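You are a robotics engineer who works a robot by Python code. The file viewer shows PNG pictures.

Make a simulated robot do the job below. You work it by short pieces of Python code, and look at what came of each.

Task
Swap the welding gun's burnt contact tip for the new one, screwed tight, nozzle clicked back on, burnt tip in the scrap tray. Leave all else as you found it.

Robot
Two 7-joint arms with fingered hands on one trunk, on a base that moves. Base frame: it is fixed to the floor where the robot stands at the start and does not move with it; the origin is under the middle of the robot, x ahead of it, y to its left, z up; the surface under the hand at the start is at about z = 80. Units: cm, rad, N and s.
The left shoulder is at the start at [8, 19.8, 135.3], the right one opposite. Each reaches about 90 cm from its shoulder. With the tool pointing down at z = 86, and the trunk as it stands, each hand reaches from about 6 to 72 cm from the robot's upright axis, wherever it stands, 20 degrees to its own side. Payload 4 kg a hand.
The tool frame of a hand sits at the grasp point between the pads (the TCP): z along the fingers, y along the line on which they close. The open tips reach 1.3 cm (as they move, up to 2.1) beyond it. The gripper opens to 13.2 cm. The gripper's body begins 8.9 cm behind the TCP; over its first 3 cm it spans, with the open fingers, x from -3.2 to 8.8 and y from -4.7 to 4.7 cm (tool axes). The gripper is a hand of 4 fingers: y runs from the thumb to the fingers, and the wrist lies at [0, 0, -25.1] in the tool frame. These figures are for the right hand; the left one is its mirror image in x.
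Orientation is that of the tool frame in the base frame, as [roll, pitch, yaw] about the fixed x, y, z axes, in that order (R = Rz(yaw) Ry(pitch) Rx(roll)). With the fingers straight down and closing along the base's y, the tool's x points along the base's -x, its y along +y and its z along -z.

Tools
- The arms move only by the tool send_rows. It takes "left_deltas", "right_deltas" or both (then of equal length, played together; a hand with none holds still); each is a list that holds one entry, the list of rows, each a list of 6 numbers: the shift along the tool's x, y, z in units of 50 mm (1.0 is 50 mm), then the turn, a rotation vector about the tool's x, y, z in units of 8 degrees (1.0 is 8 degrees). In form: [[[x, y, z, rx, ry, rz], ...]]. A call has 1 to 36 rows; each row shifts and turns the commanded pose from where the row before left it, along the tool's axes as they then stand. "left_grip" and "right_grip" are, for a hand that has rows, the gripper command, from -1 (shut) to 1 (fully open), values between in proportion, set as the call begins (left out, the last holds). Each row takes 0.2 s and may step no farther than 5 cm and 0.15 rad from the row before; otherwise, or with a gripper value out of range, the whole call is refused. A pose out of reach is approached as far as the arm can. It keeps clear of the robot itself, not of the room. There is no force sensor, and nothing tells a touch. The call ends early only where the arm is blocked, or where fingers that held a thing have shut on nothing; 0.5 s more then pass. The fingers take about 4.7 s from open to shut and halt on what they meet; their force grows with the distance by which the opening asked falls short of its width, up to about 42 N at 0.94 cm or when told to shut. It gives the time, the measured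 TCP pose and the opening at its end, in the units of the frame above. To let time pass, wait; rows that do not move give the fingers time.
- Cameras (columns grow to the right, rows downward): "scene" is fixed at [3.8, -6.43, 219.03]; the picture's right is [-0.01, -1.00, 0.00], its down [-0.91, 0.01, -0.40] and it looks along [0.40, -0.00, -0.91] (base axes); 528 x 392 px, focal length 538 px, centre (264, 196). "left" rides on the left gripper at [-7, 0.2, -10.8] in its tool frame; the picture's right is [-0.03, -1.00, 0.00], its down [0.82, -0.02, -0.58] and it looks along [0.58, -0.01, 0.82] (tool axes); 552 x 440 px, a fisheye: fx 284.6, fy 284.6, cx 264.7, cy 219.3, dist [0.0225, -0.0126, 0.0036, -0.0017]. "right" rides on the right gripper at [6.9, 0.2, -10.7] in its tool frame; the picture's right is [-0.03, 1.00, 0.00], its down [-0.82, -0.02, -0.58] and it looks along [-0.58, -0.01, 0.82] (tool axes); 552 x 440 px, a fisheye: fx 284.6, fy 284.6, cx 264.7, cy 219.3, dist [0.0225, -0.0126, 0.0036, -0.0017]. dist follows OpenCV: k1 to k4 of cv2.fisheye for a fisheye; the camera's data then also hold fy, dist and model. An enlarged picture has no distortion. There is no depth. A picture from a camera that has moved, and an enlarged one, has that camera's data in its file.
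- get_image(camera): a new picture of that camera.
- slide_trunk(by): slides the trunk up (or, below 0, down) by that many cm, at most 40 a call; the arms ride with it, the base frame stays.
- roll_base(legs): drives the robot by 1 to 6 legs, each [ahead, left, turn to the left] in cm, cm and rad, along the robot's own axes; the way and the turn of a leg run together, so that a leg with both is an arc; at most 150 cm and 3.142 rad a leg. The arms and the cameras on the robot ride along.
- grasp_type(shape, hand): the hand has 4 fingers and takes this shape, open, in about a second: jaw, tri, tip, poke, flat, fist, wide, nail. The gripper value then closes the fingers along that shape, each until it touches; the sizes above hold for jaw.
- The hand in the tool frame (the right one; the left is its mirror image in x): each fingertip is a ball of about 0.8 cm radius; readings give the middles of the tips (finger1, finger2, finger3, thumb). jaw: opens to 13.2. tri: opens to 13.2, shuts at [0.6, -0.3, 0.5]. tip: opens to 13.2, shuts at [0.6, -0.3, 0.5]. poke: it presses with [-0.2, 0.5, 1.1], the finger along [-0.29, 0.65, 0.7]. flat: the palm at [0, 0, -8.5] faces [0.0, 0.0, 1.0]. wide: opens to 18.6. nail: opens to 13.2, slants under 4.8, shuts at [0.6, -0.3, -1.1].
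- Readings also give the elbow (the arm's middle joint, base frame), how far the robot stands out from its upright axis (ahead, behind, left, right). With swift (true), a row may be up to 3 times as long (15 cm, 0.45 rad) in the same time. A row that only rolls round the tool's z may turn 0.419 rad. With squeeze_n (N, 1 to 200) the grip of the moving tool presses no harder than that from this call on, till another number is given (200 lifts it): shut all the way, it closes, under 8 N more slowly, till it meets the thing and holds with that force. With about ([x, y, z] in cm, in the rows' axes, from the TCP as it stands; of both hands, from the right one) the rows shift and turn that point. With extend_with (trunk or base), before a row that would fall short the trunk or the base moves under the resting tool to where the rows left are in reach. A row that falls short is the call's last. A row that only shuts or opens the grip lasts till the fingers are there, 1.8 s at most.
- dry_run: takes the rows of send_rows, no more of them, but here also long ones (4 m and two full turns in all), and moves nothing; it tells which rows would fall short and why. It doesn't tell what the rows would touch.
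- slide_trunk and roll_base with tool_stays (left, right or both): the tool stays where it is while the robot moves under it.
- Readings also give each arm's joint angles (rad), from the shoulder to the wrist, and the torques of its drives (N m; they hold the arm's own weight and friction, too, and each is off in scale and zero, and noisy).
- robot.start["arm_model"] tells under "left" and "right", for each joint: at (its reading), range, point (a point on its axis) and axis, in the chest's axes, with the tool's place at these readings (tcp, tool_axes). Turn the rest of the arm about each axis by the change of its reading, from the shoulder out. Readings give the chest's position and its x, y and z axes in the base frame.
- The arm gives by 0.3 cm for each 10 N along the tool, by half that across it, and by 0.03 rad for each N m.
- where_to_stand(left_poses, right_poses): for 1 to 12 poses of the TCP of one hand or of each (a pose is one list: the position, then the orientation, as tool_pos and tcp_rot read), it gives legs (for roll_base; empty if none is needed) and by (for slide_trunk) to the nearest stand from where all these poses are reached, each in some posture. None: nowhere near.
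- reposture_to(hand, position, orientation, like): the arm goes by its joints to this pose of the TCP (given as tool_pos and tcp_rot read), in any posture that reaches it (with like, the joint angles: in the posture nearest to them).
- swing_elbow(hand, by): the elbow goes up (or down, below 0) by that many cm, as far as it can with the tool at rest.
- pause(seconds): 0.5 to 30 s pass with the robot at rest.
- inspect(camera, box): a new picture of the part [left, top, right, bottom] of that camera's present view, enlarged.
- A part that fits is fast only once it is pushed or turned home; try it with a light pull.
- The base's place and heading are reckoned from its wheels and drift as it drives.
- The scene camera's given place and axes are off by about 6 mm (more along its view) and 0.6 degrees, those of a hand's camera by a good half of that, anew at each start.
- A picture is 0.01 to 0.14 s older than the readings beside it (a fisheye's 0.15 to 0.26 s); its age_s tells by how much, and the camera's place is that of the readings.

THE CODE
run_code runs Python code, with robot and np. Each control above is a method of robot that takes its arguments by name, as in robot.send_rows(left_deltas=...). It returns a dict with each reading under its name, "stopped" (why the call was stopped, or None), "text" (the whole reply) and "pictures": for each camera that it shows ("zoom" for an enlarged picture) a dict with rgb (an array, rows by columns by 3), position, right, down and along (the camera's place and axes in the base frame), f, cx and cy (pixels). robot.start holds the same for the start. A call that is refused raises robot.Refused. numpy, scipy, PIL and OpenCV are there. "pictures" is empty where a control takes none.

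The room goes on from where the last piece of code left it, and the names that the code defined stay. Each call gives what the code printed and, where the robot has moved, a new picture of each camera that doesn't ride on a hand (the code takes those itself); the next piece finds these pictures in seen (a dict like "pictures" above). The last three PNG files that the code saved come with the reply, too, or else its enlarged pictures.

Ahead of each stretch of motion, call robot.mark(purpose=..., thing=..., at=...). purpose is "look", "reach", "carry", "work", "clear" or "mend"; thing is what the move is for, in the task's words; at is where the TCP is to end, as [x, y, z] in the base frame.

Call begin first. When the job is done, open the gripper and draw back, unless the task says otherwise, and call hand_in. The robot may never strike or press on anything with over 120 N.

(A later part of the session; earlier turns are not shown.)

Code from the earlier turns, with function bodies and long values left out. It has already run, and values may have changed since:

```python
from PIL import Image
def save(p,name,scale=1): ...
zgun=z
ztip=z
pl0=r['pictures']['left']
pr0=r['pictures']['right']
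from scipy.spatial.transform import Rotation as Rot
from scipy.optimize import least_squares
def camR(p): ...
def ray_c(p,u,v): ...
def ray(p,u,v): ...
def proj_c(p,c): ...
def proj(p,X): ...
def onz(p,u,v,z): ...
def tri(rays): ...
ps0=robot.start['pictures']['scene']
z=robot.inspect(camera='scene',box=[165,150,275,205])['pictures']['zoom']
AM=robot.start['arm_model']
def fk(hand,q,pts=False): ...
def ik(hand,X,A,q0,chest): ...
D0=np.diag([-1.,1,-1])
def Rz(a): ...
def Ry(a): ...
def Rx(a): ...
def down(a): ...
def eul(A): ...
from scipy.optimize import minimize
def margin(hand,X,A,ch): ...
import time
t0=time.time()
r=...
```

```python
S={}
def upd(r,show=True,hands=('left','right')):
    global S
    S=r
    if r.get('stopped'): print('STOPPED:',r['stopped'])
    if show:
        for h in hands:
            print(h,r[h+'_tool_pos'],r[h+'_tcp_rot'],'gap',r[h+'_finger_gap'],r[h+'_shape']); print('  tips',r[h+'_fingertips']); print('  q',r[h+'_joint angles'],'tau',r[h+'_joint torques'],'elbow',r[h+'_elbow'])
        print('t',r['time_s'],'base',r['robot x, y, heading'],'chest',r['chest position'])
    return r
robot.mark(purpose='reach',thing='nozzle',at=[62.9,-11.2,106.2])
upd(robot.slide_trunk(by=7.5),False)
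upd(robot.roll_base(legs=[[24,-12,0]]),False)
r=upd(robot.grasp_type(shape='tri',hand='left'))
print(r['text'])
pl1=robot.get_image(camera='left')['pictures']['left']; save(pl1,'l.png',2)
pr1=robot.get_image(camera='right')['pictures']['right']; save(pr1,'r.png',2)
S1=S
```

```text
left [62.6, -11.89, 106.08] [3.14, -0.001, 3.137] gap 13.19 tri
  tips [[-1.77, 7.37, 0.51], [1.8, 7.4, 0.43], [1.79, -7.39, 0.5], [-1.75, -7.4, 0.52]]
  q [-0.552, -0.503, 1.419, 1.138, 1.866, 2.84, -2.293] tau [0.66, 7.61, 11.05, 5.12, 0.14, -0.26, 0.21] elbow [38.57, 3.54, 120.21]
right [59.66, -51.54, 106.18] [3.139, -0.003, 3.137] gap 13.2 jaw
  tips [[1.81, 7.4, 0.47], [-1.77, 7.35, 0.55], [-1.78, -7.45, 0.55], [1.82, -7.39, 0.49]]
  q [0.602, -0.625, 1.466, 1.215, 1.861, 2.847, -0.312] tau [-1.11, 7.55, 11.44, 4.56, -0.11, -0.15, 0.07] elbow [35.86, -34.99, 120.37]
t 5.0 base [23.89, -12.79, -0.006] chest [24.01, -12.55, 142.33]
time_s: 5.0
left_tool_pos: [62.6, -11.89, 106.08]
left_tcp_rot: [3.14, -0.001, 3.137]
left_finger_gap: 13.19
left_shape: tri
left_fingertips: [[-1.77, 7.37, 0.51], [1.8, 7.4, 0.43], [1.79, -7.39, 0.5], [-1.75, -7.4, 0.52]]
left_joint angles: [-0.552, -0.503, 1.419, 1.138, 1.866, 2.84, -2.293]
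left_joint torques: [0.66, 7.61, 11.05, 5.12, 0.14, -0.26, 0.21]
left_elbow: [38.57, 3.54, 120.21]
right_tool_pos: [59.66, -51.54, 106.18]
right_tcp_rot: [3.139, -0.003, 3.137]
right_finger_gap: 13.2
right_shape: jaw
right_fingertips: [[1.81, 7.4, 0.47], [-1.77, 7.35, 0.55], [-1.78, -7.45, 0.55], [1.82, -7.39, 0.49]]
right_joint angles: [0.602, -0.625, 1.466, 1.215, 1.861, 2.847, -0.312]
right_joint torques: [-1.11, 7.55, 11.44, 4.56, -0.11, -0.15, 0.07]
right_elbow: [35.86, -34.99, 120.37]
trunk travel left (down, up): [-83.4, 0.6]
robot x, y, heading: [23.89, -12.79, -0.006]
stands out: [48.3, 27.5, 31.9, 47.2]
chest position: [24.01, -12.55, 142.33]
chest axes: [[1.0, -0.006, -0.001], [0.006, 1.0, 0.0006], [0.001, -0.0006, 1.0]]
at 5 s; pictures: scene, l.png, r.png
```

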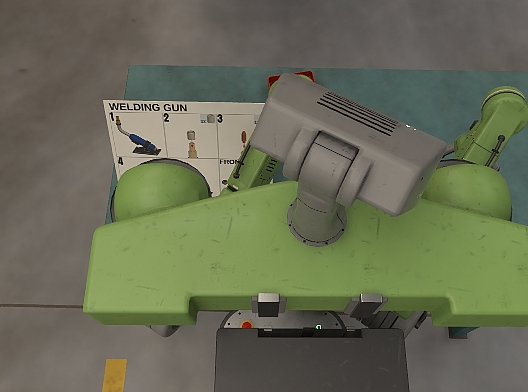

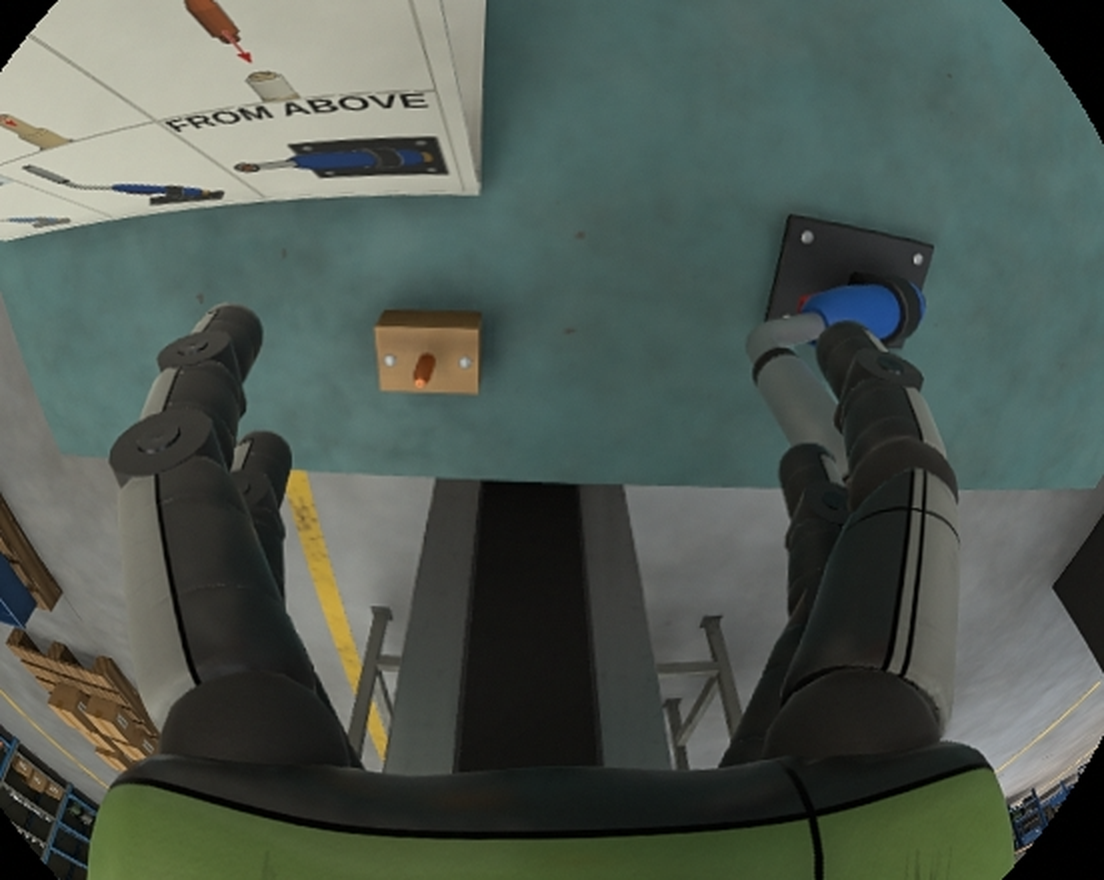

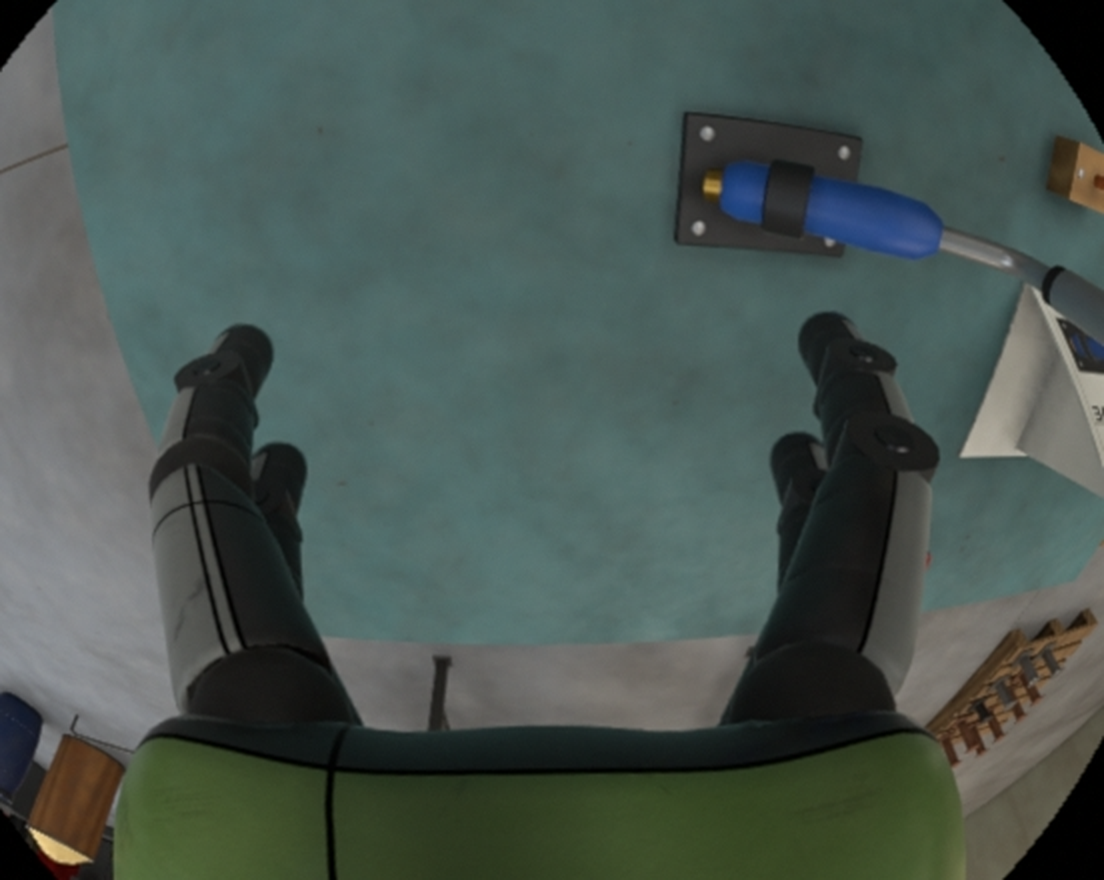

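```python
def pose(h,s=None):
    s=s or S
    return np.array(s[h+'_tool_pos'],float),Rot.from_euler('xyz',s[h+'_tcp_rot']).as_matrix()
def img(h):
    p=robot.get_image(camera=h)['pictures'][h]; p['S']=S; p['hand']=h; return p
def zoom(h,u,v,w=92):
    u=min(max(u,w/2),552-w/2); v=min(max(v,w/2),440-w/2)
    p=robot.inspect(camera=h,box=[int(u-w/2),int(v-w/2),int(u+w/2),int(v+w/2)])['pictures']['zoom']; p['S']=S; p['hand']=h; return p
def zoomat(h,X,w=92):
    p=img(h); u,v=proj(p,X); return zoom(h,u,v,w)
zl1a=zoom('left',415,165,130); save(zl1a,'a.png',2)
zl1b=zoom('left',214,177,70); save(zl1b,'b.png',2)
zr1a=zoom('right',385,92,110); zr1b=zoom('right',502,120,100)
Image.fromarray(np.hstack([zr1a['rgb'],zr1b['rgb']]).astype(np.uint8)).resize((2208,1104),Image.LANCZOS).save('c.png')
for z in (zl1a,zl1b,zr1a,zr1b): print({k:v for k,v in z.items() if k not in('rgb','S')},z['rgb'].shape)
```

```text
{'position': array([ 69.63, -11.96, 116.98]), 'right': array([ 0.018, -1.   , -0.001]), 'down': array([-0.815, -0.016,  0.579]), 'along': array([-0.579, -0.01 , -0.815]), 'f': 790.0, 'cx': -244.0, 'cy': 477.9, 'age_s': 0.218, 'hand': 'left'} (552, 552, 3)
{'position': array([ 69.63, -11.96, 116.98]), 'right': array([ 0.018, -1.   , -0.001]), 'down': array([-0.815, -0.016,  0.579]), 'along': array([-0.579, -0.01 , -0.815]), 'f': 2059.2, 'cx': 659.9, 'cy': 597.2, 'age_s': 0.218, 'hand': 'left'} (552, 552, 3)
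{'position': array([ 52.77, -51.16, 116.66]), 'right': array([0.032, 1.   , 0.001]), 'down': array([ 0.817, -0.027,  0.576]), 'along': array([ 0.576, -0.017, -0.818]), 'f': 910.3, 'cx': -213.6, 'cy': 792.1, 'age_s': 0.213, 'hand': 'right'} (552, 552, 3)
{'position': array([ 52.77, -51.16, 116.66]), 'right': array([0.032, 1.   , 0.001]), 'down': array([ 0.817, -0.027,  0.576]), 'along': array([ 0.576, -0.017, -0.818]), 'f': 284.4, 'cx': -58.1, 'cy': 609.7, 'age_s': 0.213, 'hand': 'right'} (552, 552, 3)
at 5 s; pictures: a.png, b.png
```

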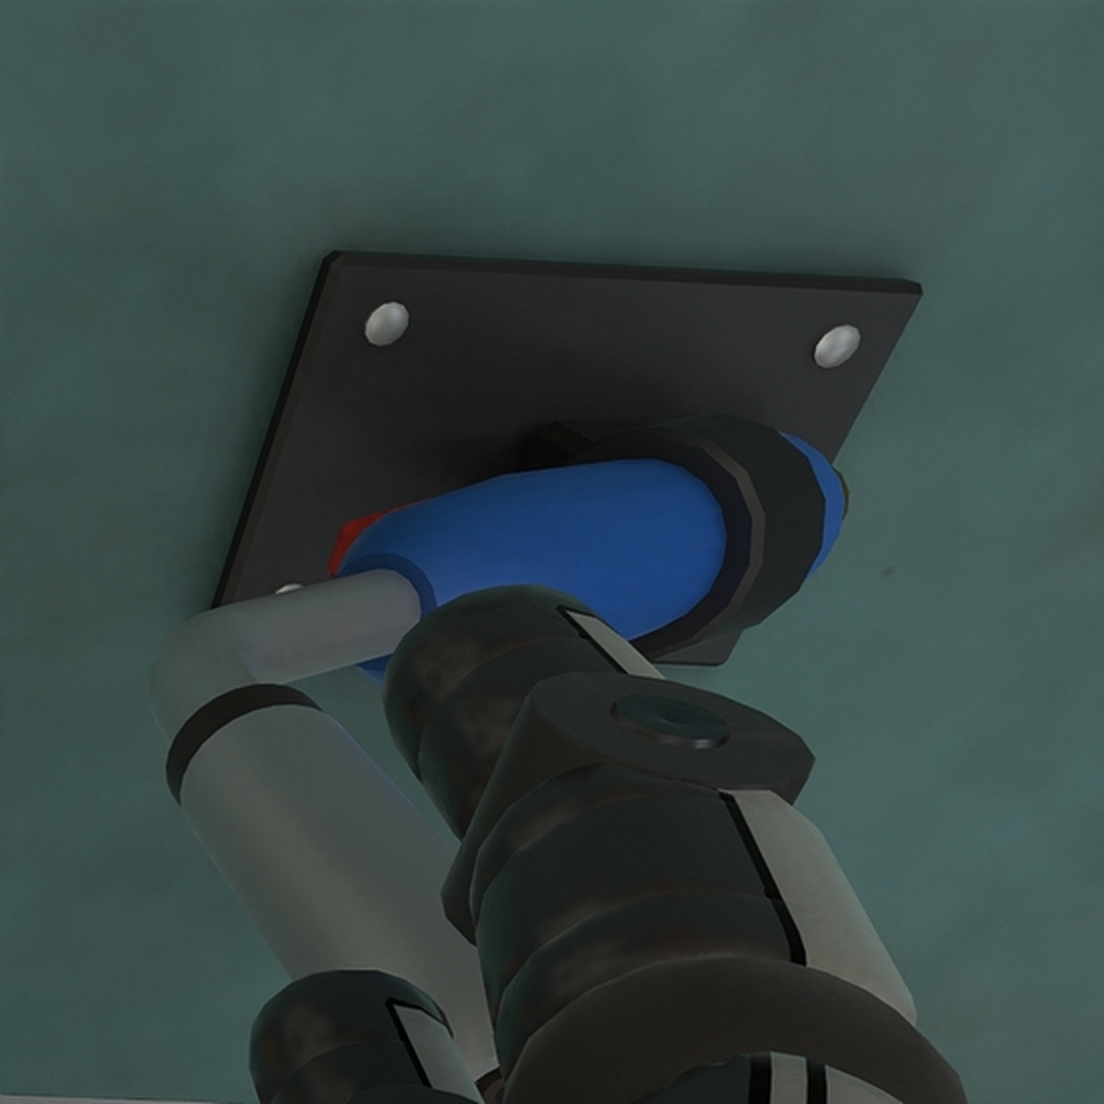

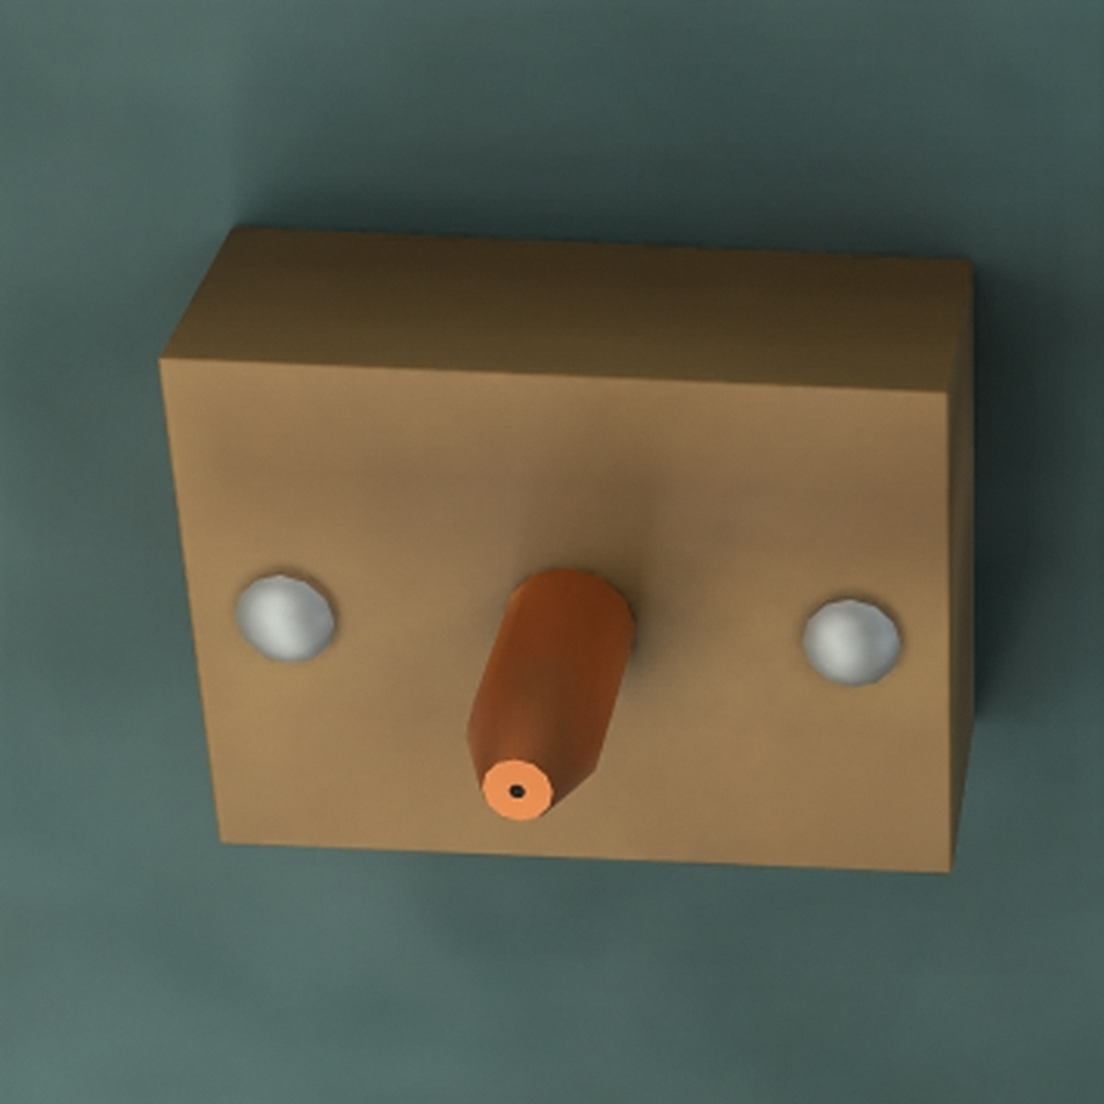

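```python
save(zr1a,'a.png',2); save(zr1b,'b.png',2)
```

```text
at 5 s; pictures: a.png, b.png
```

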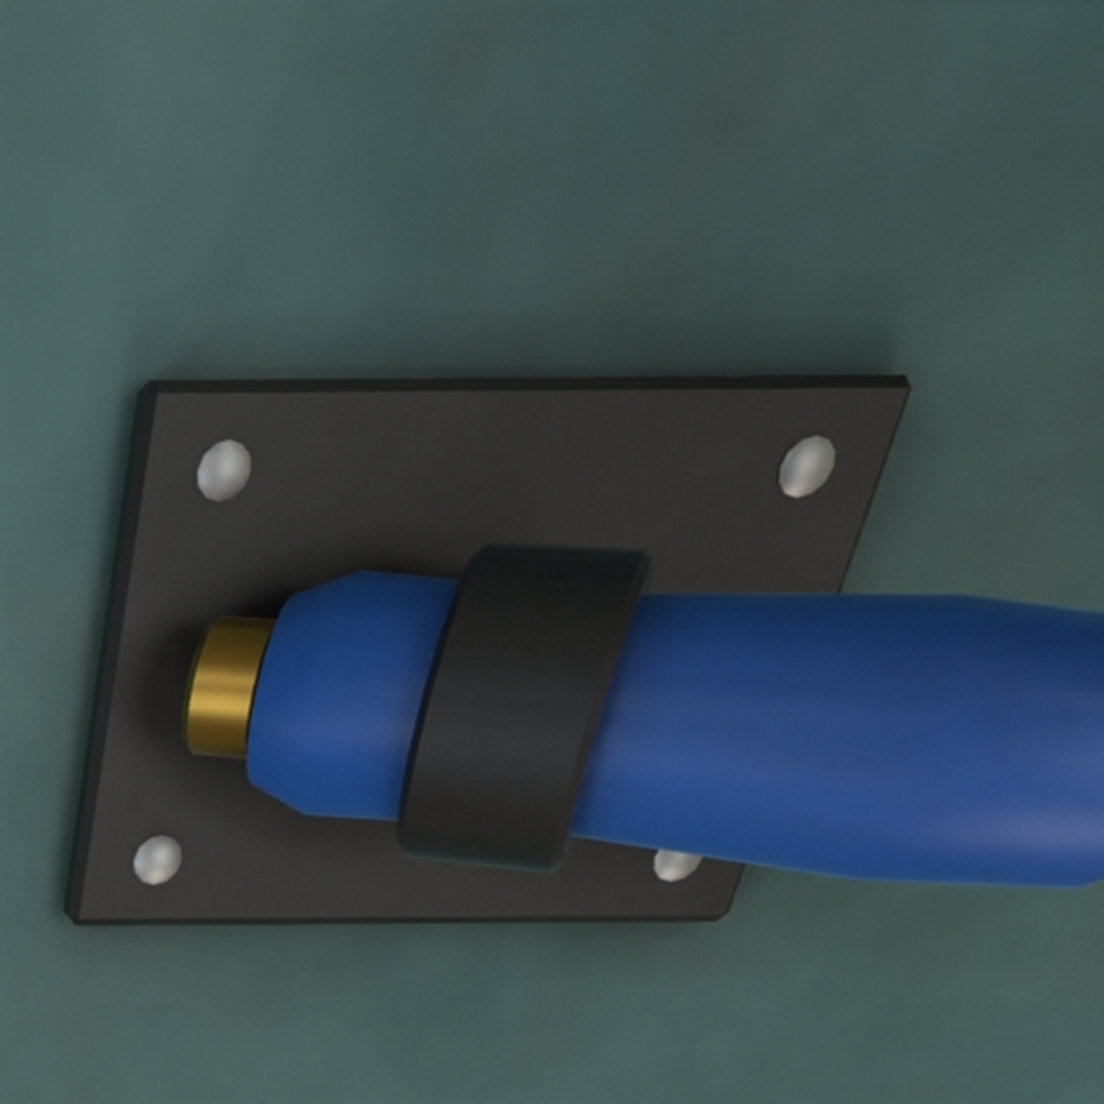

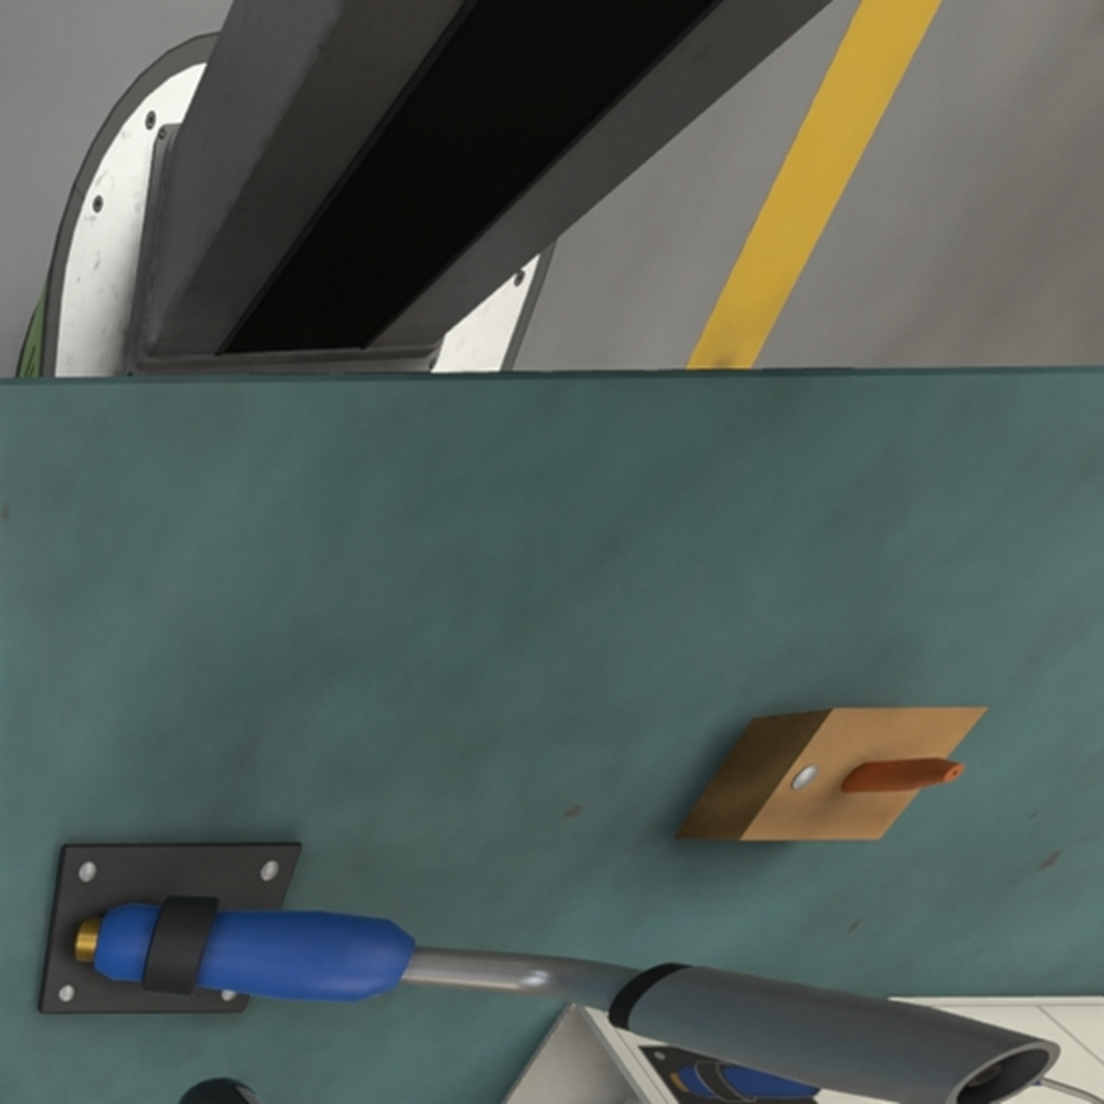

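```python
def r2(p,u,v): return ray(p,u/2,v/2)
print('FL screw',tri([r2(zl1a,387,324),r2(zr1a,677,858)]))
print('FR screw',tri([r2(zl1a,837,346),r2(zr1a,158,860)]))
nb,e=tri([r2(zl1a,251,757),r2(zr1b,660,997)]); print('nozzle base',nb,e)
print('nozzle top',tri([(nb,np.array([0,0,1.])),r2(zr1b,1005,1076)]))
print('new tip top',tri([r2(zl1b,517,791),r2(zr1b,955,771)]))
print('block screw R',tri([r2(zl1b,852,643),r2(zr1b,805,777)]))
print('block corner near R',tri([r2(zl1b,949,871),r2(zr1b,832,709)]))
print('block corner near L',tri([r2(zl1b,221,842),r2(zr1b,988,707)]))
print('block corner far R',tri([r2(zl1b,947,392),r2(zr1b,741,840)]))
print('block corner far L',tri([r2(zl1b,160,358),r2(zr1b,879,839)]))
print('block corner far R bottom',tri([r2(zl1b,973,263),r2(zr1b,676,838)]))
print('nozzle dia',np.linalg.norm(onz(zl1a,181/2,803/2,nb[2])-onz(zl1a,321/2,712/2,nb[2])))
print('tip dia',np.linalg.norm(onz(zl1b,512/2,605/2,82.6)-onz(zl1b,635/2,635/2,82.6)))
```

```text
FL screw (array([ 61.607, -30.929,  81.49 ]), [0.219, 0.219])
FR screw (array([ 61.33 , -40.601,  81.718]), [0.158, 0.158])
nozzle base [ 58.626 -23.482  95.567] [0.261, 0.261]
nozzle top (array([ 58.745, -23.509, 103.117]), [0.122, 0.122])
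new tip top (array([52.283, -5.54 , 86.222]), [0.357, 0.357])
block screw R (array([52.259, -8.126, 83.401]), [0.357, 0.357])
block corner near R (array([49.839, -8.925, 83.313]), [0.378, 0.378])
block corner near L (array([50.011, -2.086, 83.316]), [0.363, 0.363])
block corner far R (array([54.685, -9.059, 83.358]), [0.327, 0.327])
block corner far L (array([54.861, -2.199, 83.294]), [0.342, 0.342])
block corner far R bottom (array([54.684, -9.082, 80.547]), [0.303, 0.303])
nozzle dia 2.3191185407546717
tip dia 1.1563100351656663
at 5 s; pictures: none, as the robot has not moved
```

```python
def rows_from(poses):
    out=[]
    for (p0,A0),(p1,A1) in zip(poses[:-1],poses[1:]):
        out.append([float(x) for x in np.r_[A0.T@(p1-p0)/5,Rot.from_matrix(A0.T@A1).as_rotvec()/np.radians(8)]])
    return out
def ease(n,ramp=0.3):
    t=(np.arange(n)+0.5)/n; v=np.minimum(1,np.minimum(t,1-t)/ramp); return np.r_[0,np.cumsum(v)/v.sum()]
def seg(P0,P1,step=2.5,astep=0.13,n=None,via=None):
    p0,A0=P0;p1,A1=P1; p1=np.array(p1,float); rv=Rot.from_matrix(A0.T@A1).as_rotvec()
    C=[p0]+[np.array(v,float) for v in (via or [])]+[p1]
    def bez(s):
        c=list(C)
        while len(c)>1: c=[a*(1-s)+b*s for a,b in zip(c[:-1],c[1:])]
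        return c[0]
    ss=np.linspace(0,1,200); L=np.r_[0,np.cumsum(np.linalg.norm(np.diff([bez(s) for s in ss],axis=0),axis=1))]+ss*1e-9
    if n is None: n=int(max(3,np.ceil(L[-1]/step/0.7),np.ceil(np.linalg.norm(rv)/astep/0.7)))
    return [(bez(np.interp(s*L[-1],L,ss)),A0@Rot.from_rotvec(rv*s).as_matrix()) for s in ease(n)]
def gv(gap): return float(np.clip(gap/13.2*2-1,-1,1))
CMD={h:pose(h) for h in ('left','right')}
def send(h,poses,grip=None,show=True,**kw):
    rows=rows_from(poses); a={h+'_deltas':[rows]}
    if grip is not None: a[h+'_grip']=grip
    r=upd(robot.send_rows(**a,**kw),show,(h,)); CMD[h]=poses[-1]
    p,A=pose(h)
    if show: print('  err',p-poses[-1][0],Rot.from_matrix(A@poses[-1][1].T).as_rotvec())
    return r
def dry(h,poses):
    print(robot.dry_run(**{h+'_deltas':[rows_from(poses)]})['text'])
robot.mark(purpose='reach',thing='nozzle',at=[58.65,-23.2,107])
ps=seg(pose('left'),([58.65,-23.2,107],down(80)))
dry('left',ps)
r=send('left',ps,grip=gv(4.6))
pl2=img('left'); save(pl2,'l.png',2)
zr2=zoom('right',502,170,100); save(zr2,'r.png',2)
```

```text
every row is in reach
left fingertips at the last pose, as now bent (base frame): [[51.7, -20.1, 106.6], [51.1, -23.7, 106.6], [65.7, -26.3, 106.6], [66.3, -22.7, 106.6]]
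left [58.72, -23.14, 107.02] [3.141, 0.004, -1.748] gap 4.53 tri
  tips [[-1.77, 3.03, 0.57], [1.76, 2.97, 0.46], [1.81, -2.93, 0.51], [-1.76, -3.11, 0.53]]
  q [-0.846, -0.269, 1.295, 1.038, 1.826, 2.88, -0.639] tau [0.33, 8.87, 11.52, 5.52, 0.06, -0.21, 0.21] elbow [40.02, -1.55, 120.92]
t 9.1 base [23.89, -12.79, -0.006] chest [24.03, -12.52, 142.74]
  err [0.07 0.06 0.02] [ 0.004 -0.    -0.003]
at 9 s; pictures: scene, l.png, r.png
```

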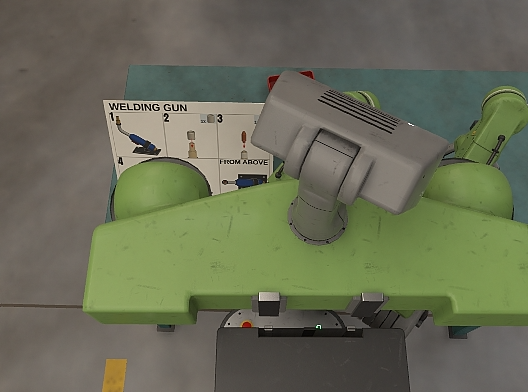

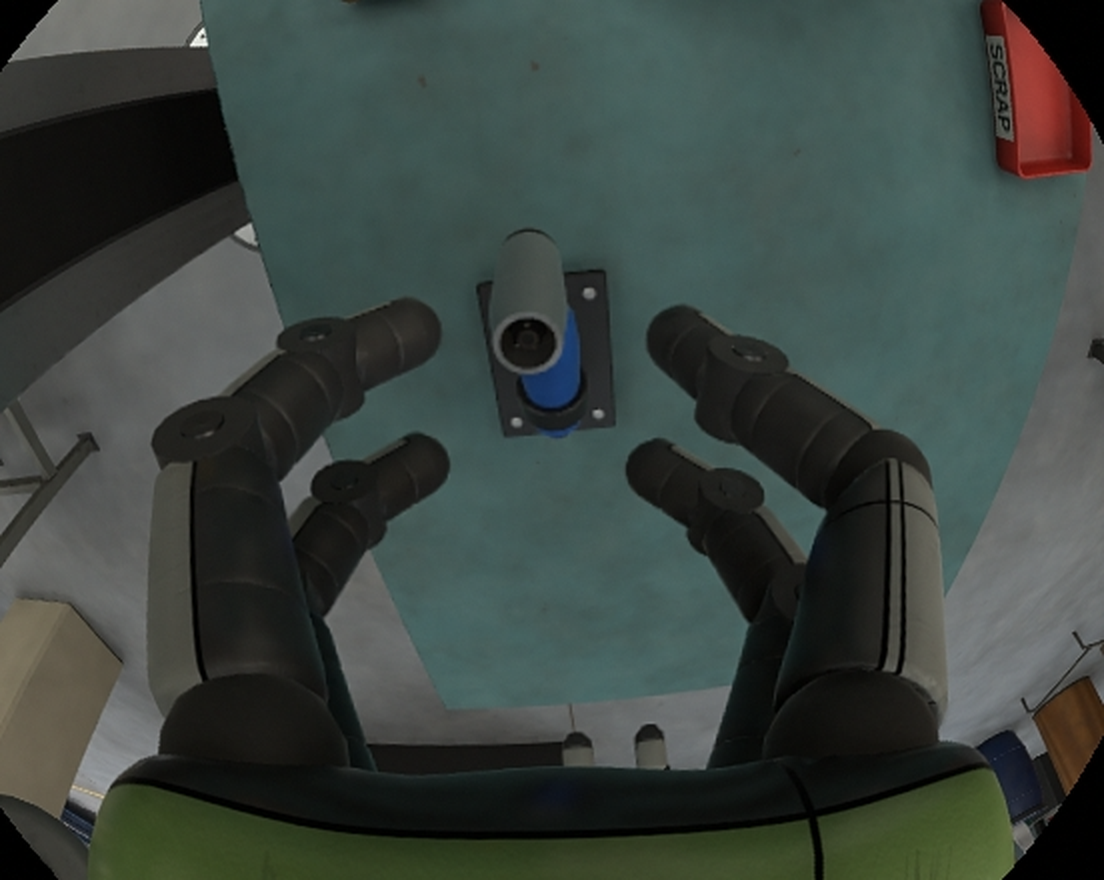

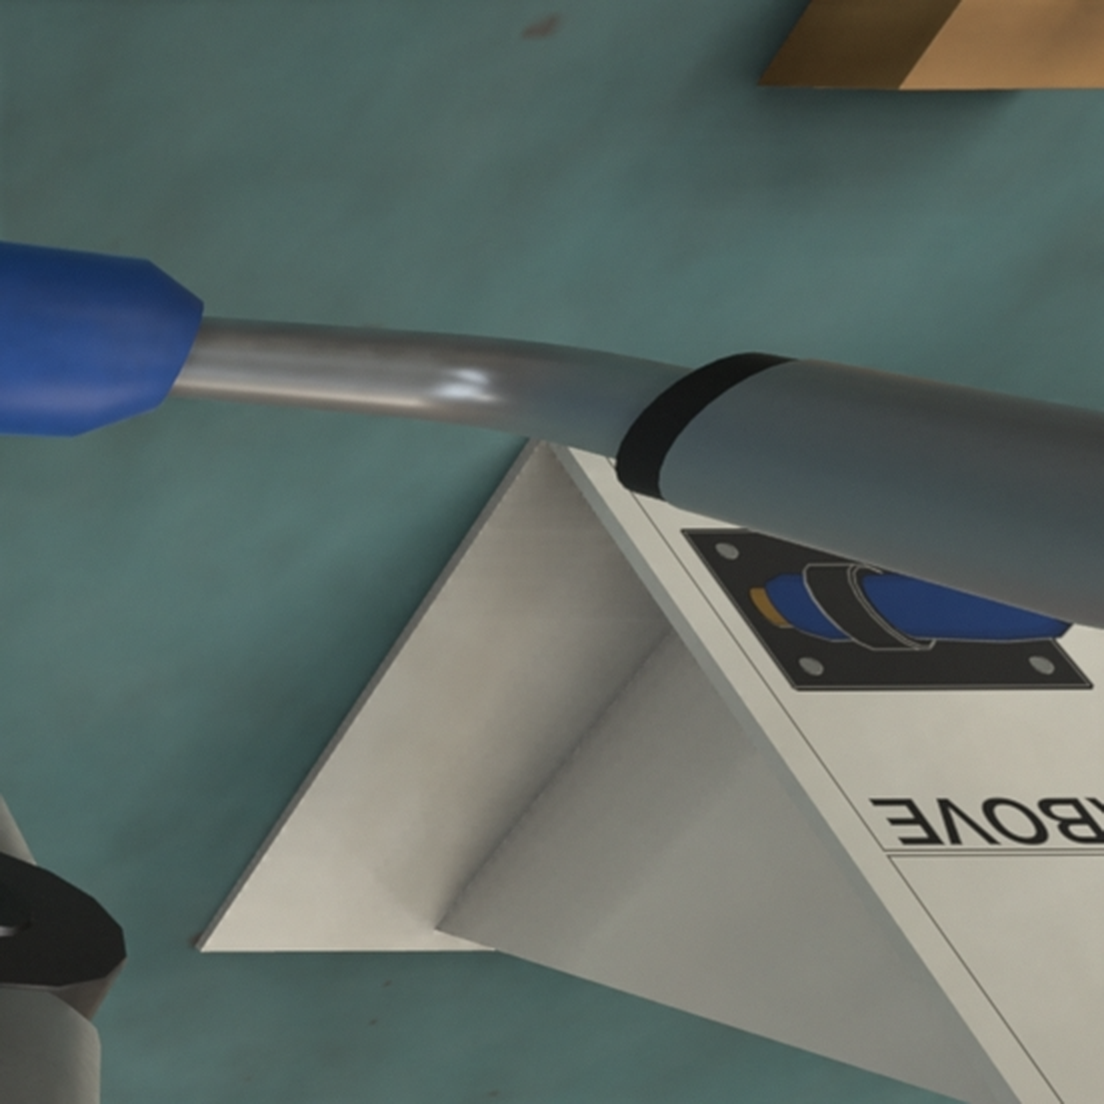

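```python
zl2a=zoom('left',268,185,170); save(zl2a,'a.png',2)
zl2b=zoom('left',264,150,92); save(zl2b,'b.png',2)
zl2c=zoom('left',506,50,92); save(zl2c,'c.png',2)
for z in (zl2a,zl2b,zl2c): print({k:v for k,v in z.items() if k in('f','cx','cy')})
def tipsW(h,s=None):
    s=s or S; p,A=pose(h,s); return p+np.array(s[h+'_fingertips'])@A.T
print(proj(zl2a,tipsW('left'))*2)
for p in (pl2,zl1a,zr1a,zr2):
    t,A=pose(p['hand'],p['S']); print(A.T@(p['position']-t)); print(A.T@camR(p))
```

```text
{'f': 846.1, 'cx': 264.4, 'cy': 391.5}
{'f': 1581.0, 'cx': 280.1, 'cy': 681.4}
{'f': 347.0, 'cx': -192.4, 'cy': 743.9}
[[121.386 434.765]
 [174.601 836.988]
 [880.02  852.493]
 [976.408 458.541]]
[ -6.821   0.225 -10.753]
[[-0.025  0.815  0.579]
 [-1.    -0.021 -0.013]
 [ 0.001 -0.579  0.816]]
[ -7.019  -0.02  -10.907]
[[-0.023  0.816  0.578]
 [-1.    -0.018 -0.014]
 [-0.001 -0.578  0.816]]
[  6.923   0.375 -10.458]
[[-0.027 -0.816 -0.578]
 [ 1.    -0.021 -0.017]
 [ 0.001 -0.578  0.816]]
[  6.993   0.225 -10.529]
[[-0.027 -0.815 -0.578]
 [ 1.    -0.022 -0.016]
 [ 0.    -0.579  0.816]]
at 9 s; pictures: a.png, b.png, c.png
```

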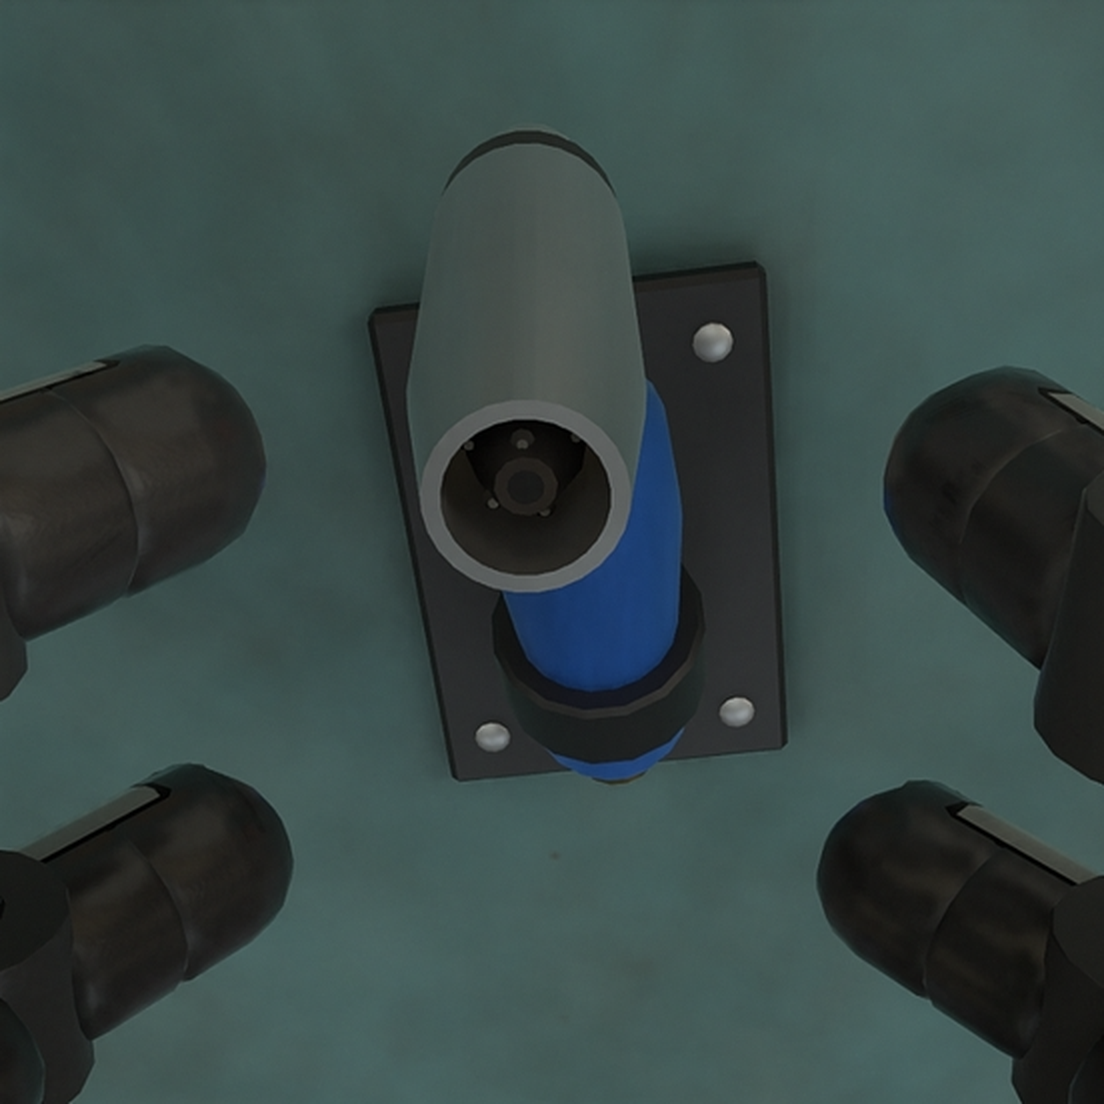

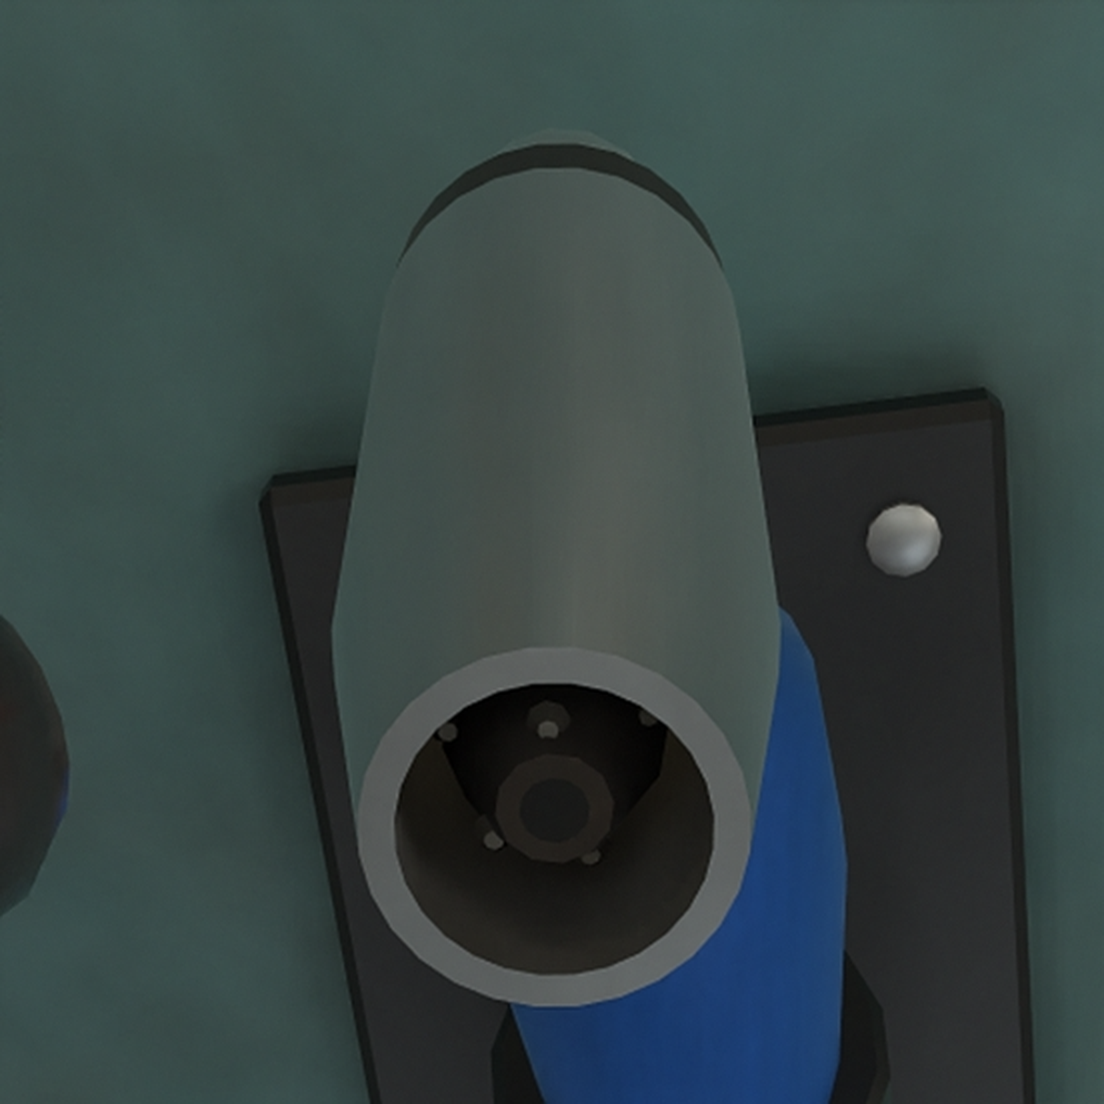

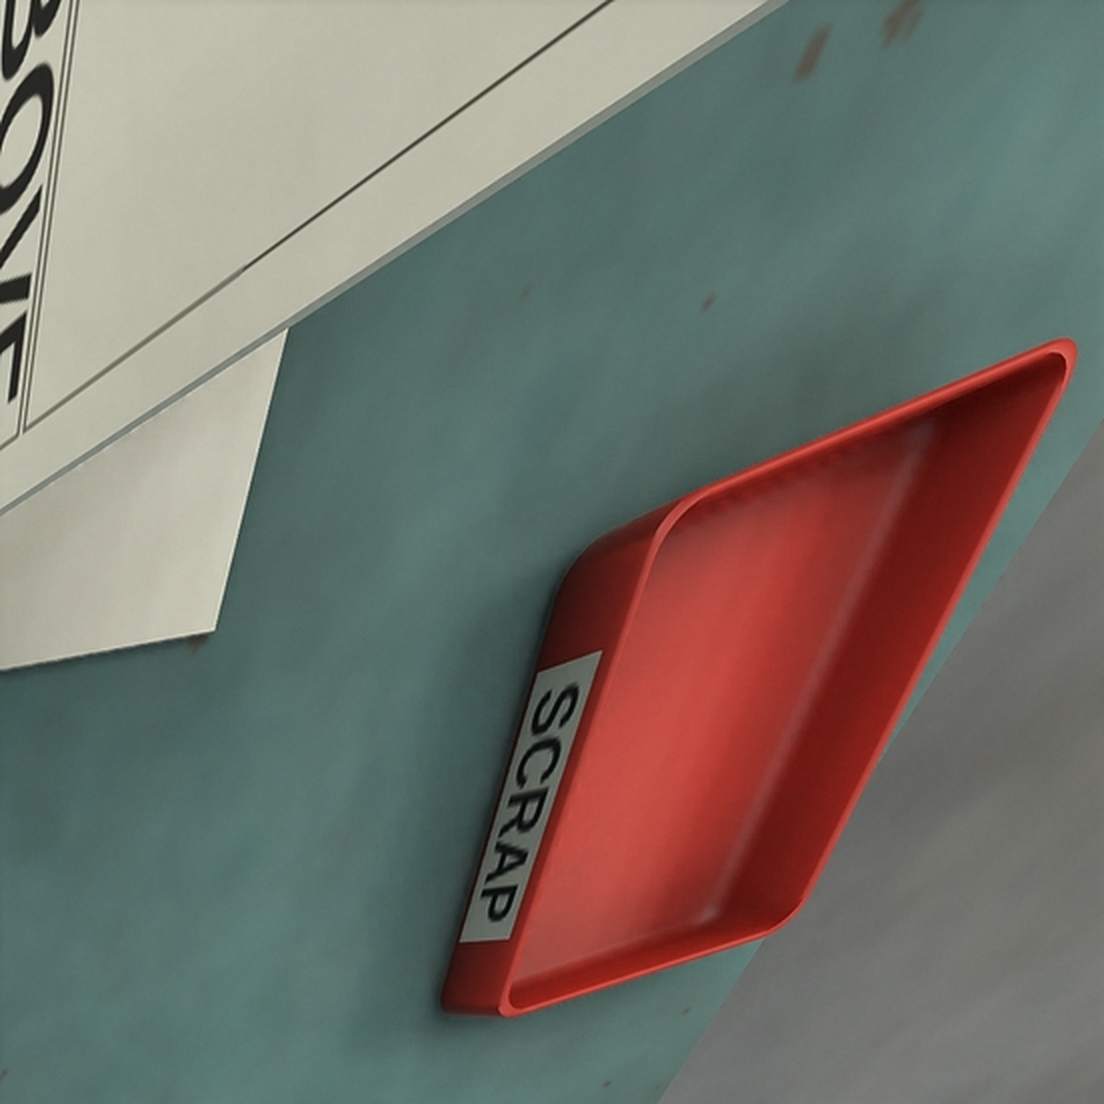

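```python
for p in (pr0,zr1a,zr2,pl0,zl1a,zl2a):
    s=p.get('S',robot.start); h=p.get('hand','right' if p is pr0 else 'left')
    x,a=fk(h,s[h+'_joint angles'])
    print(h,'cam',p['position'],'tool',s[h+'_tool_pos'],s[h+'_tcp_rot'],'chest',s['chest position'],'fk',x, p['along'].round(4).tolist(), p['right'].round(4).tolist())
r=robot.get_image(camera='left'); print(r['text'])
```

```text
right cam [ 29.07 -38.68 109.31] tool [35.95, -38.95, 98.66] [-3.141, 0.0, 3.141] chest [0.06, -0.05, 135.36] fk [ 35.717 -38.776 -36.45 ] [0.5775, -0.0117, -0.8163] [0.0244, 0.9997, 0.003]
right cam [ 52.77 -51.16 116.66] tool [59.66, -51.54, 106.18] [3.139, -0.003, 3.137] chest [24.01, -12.55, 142.33] fk [ 35.708 -38.748 -36.126] [0.5755, -0.0174, -0.8175] [0.0319, 0.9995, 0.0011]
right cam [ 52.75 -51.35 116.69] tool [59.71, -51.58, 106.14] [3.139, -0.003, 3.137] chest [24.03, -12.52, 142.74] fk [ 35.691 -38.74  -36.525] [0.5758, -0.0162, -0.8175] [0.0316, 0.9995, 0.0024]
left cam [ 45.81   0.82 109.46] tool [38.89, 0.79, 98.69] [-3.142, 0.0, -3.141] chest [0.06, -0.05, 135.36] fk [ 38.627   0.884 -36.5  ] [-0.5776, -0.0156, -0.8161] [0.0269, -0.9997, 0.0001]
left cam [ 69.63 -11.96 116.98] tool [62.6, -11.89, 106.08] [3.14, -0.001, 3.137] chest [24.01, -12.55, 142.33] fk [ 38.591   0.906 -36.176] [-0.5789, -0.0098, -0.8153] [0.0184, -0.9998, -0.0011]
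left cam [ 59.7  -16.43 117.8 ] tool [58.72, -23.14, 107.02] [3.141, 0.004, -1.748] chest [24.03, -12.52, 142.74] fk [ 34.652 -10.332 -35.615] [-0.0886, -0.5686, -0.8179] [0.9884, -0.1518, -0.0016]
taken
at 9 s; pictures: none, as the robot has not moved
```

```python
def orth(M):
    U,_,Vt=np.linalg.svd(np.array(M,float)); return U@Vt
M0={'left':(np.array([-6.97,0.17,-10.8]),orth([[-0.025,0.816,0.578],[-1,-0.02,-0.014],[0,-0.578,0.816]])),
    'right':(np.array([6.93,0.22,-10.66]),orth([[-0.026,-0.816,-0.578],[1,-0.021,-0.015],[0,-0.578,0.816]]))}
MT=dict(M0)
OBS=[]  # (pic,name,u,v,sigma_px2x)
def ob(p,name,u,v,s=2.): OBS.append((p,name,u/2-0.25,v/2-0.25,s/2))
ob(zl1a,'FL',387,324);ob(zl1a,'FR',837,346);ob(zl1a,'nb',251,757,6)
ob(zr1a,'FL',677,858,4);ob(zr1a,'FR',158,860);ob(zr1a,'NR',224,470);ob(zr1a,'NL',807,466)
ob(zr1b,'nb',660,997,5);ob(zr1b,'nt',1003,1075,5);ob(zr1b,'tip',955,771);ob(zr1b,'bsR',805,777);ob(zr1b,'bNR',832,709);ob(zr1b,'bNL',988,707);ob(zr1b,'bFR',741,840);ob(zr1b,'bFL',879,839)
ob(zl1b,'tip',517,791);ob(zl1b,'bsR',852,643,4);ob(zl1b,'bNR',949,871);ob(zl1b,'bNL',221,842);ob(zl1b,'bFR',947,392);ob(zl1b,'bFL',160,358)
ob(zl2a,'FL',713,342);ob(zl2a,'FR',736,712);ob(zl2a,'NR',492,737);ob(zl2b,'nt',554,831,3);ob(zl2b,'nb',560,338,6);ob(zl2b,'bt',554,809,3)
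ob(zl2a,'f0',143,467,8);ob(zl2a,'f1',190,868,8);ob(zl2a,'f2',920,883,8);ob(zl2a,'f3',1006,488,8)
LM=dict(FL=[61.6,-30.9,81.5],FR=[61.3,-40.6,81.5],NR=[54.6,-40.5,81.5],NL=[54.9,-30.8,81.5],nb=[58.6,-23.5,95.5],nt=[58.6,-23.5,103],bt=[58.6,-23.5,102.7],tip=[52.3,-5.5,86.2],bsR=[52.3,-8.1,83.4],bNR=[49.8,-8.9,83.3],bNL=[50,-2.1,83.3],bFR=[54.7,-9.1,83.3],bFL=[54.9,-2.2,83.3])
AXN=['nb','nt','bt']
PF={}
def BA(verbose=True):
    names=list(LM); keys=[]
    for o in OBS:
        k=(o[0]['hand'],id(o[0]['S']))
        if k not in [x[0] for x in keys]: keys.append((k,pose(o[0]['hand'],o[0]['S'])))
    ki={k:i for i,(k,_) in enumerate(keys)}; nk=len(keys)
    def unpack(x):
        mt={h:(M0[h][0]+x[6*i:6*i+3],M0[h][1]@Rot.from_rotvec(x[6*i+3:6*i+6]).as_matrix()) for i,h in enumerate(('left','right'))}
        d=x[12:12+6*nk].reshape(nk,6); ps=[(P[0]+d[i,:3],Rot.from_rotvec(d[i,3:]).as_matrix()@P[1]) for i,(_,P) in enumerate(keys)]
        L=dict(zip(names,x[12+6*nk:].reshape(-1,3))); return mt,d,ps,L
    def f(x):
        mt,d,ps,L=unpack(x); res=[]
        for p,n,u,v,s in OBS:
            h=p['hand']; t,A=ps[ki[(h,id(p['S']))]]
            Xt=np.array(p['S'][h+'_fingertips'][int(n[1])]) if n in('f0','f1','f2','f3') else A.T@(L[n]-t)
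            res+=list((proj_c(p,mt[h][1].T@(Xt-mt[h][0]))-[u,v])/s)
        res+=list(x[:12]/np.tile([.25,.25,.25,.005,.005,.005],2)); res+=list((d/[.07,.07,.07,.0015,.0015,.0015]).ravel())
        for g in (['FL','FR','NR','NL'],['bNR','bNL','bFR','bFL']):
            res+=[(L[a][2]-L[g[0]][2])/0.02 for a in g[1:]]
        for a in AXN[1:]: res+=list((L[a][:2]-L[AXN[0]][:2])/0.015)
        res+=list(((x[12+6*nk:].reshape(-1,3)-np.array([LM[n] for n in names]))/10).ravel())
        return np.array(res)
    x0=np.r_[np.zeros(12+6*nk),np.array([LM[n] for n in names],float).ravel()]
    s=least_squares(f,x0,loss='soft_l1',f_scale=2); mt,d,ps,L=unpack(s.x)
    sd=np.sqrt(np.diag(np.linalg.inv(s.jac.T@s.jac)))
    MT.update(mt); LM.update(L)
    for (k,_),P in zip(keys,ps): PF[k]=P
    if verbose:
        print('cost',round(s.cost,1),'mountL',s.x[:6],'+-',sd[:3],'\n mountR',s.x[6:12],'+-',sd[6:9])
        for i,n in enumerate(names):
            if n in AXN+['tip','FL','bNR']: print(n,L[n],'+-',sd[12+6*nk+3*i:][:3])
        print('big',[(o[0]['hand'],o[0]['S']['time_s'],o[1],s.fun[2*i:2*i+2].round(1).tolist()) for i,o in enumerate(OBS) if np.abs(s.fun[2*i:2*i+2]).max()>2])
        print('last d',d[-2:])
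BA()
```

```text
cost 7.3 mountL [ 0.017  0.237  0.279 -0.001 -0.001 -0.003] +- [0.069 0.051 0.087] 
 mountR [ 0.357  0.099 -0.133  0.004  0.001 -0.   ] +- [0.176 0.23  0.176]
FL [ 61.425 -30.409  80.909] +- [0.092 0.116 0.291]
nb [ 58.436 -23.015  95.322] +- [0.073 0.088 0.209]
nt [ 58.437 -23.018 103.208] +- [0.073 0.089 0.151]
bt [ 58.436 -23.015 102.966] +- [0.073 0.09  0.159]
tip [51.897 -4.97  86.001] +- [0.157 0.133 0.299]
bNR [49.429 -8.352 83.055] +- [0.167 0.118 0.314]
big []
last d [[-0.023  0.008  0.01   0.     0.     0.   ]
 [-0.002  0.023 -0.014 -0.    -0.     0.   ]]
at 9 s; pictures: none, as the robot has not moved
```

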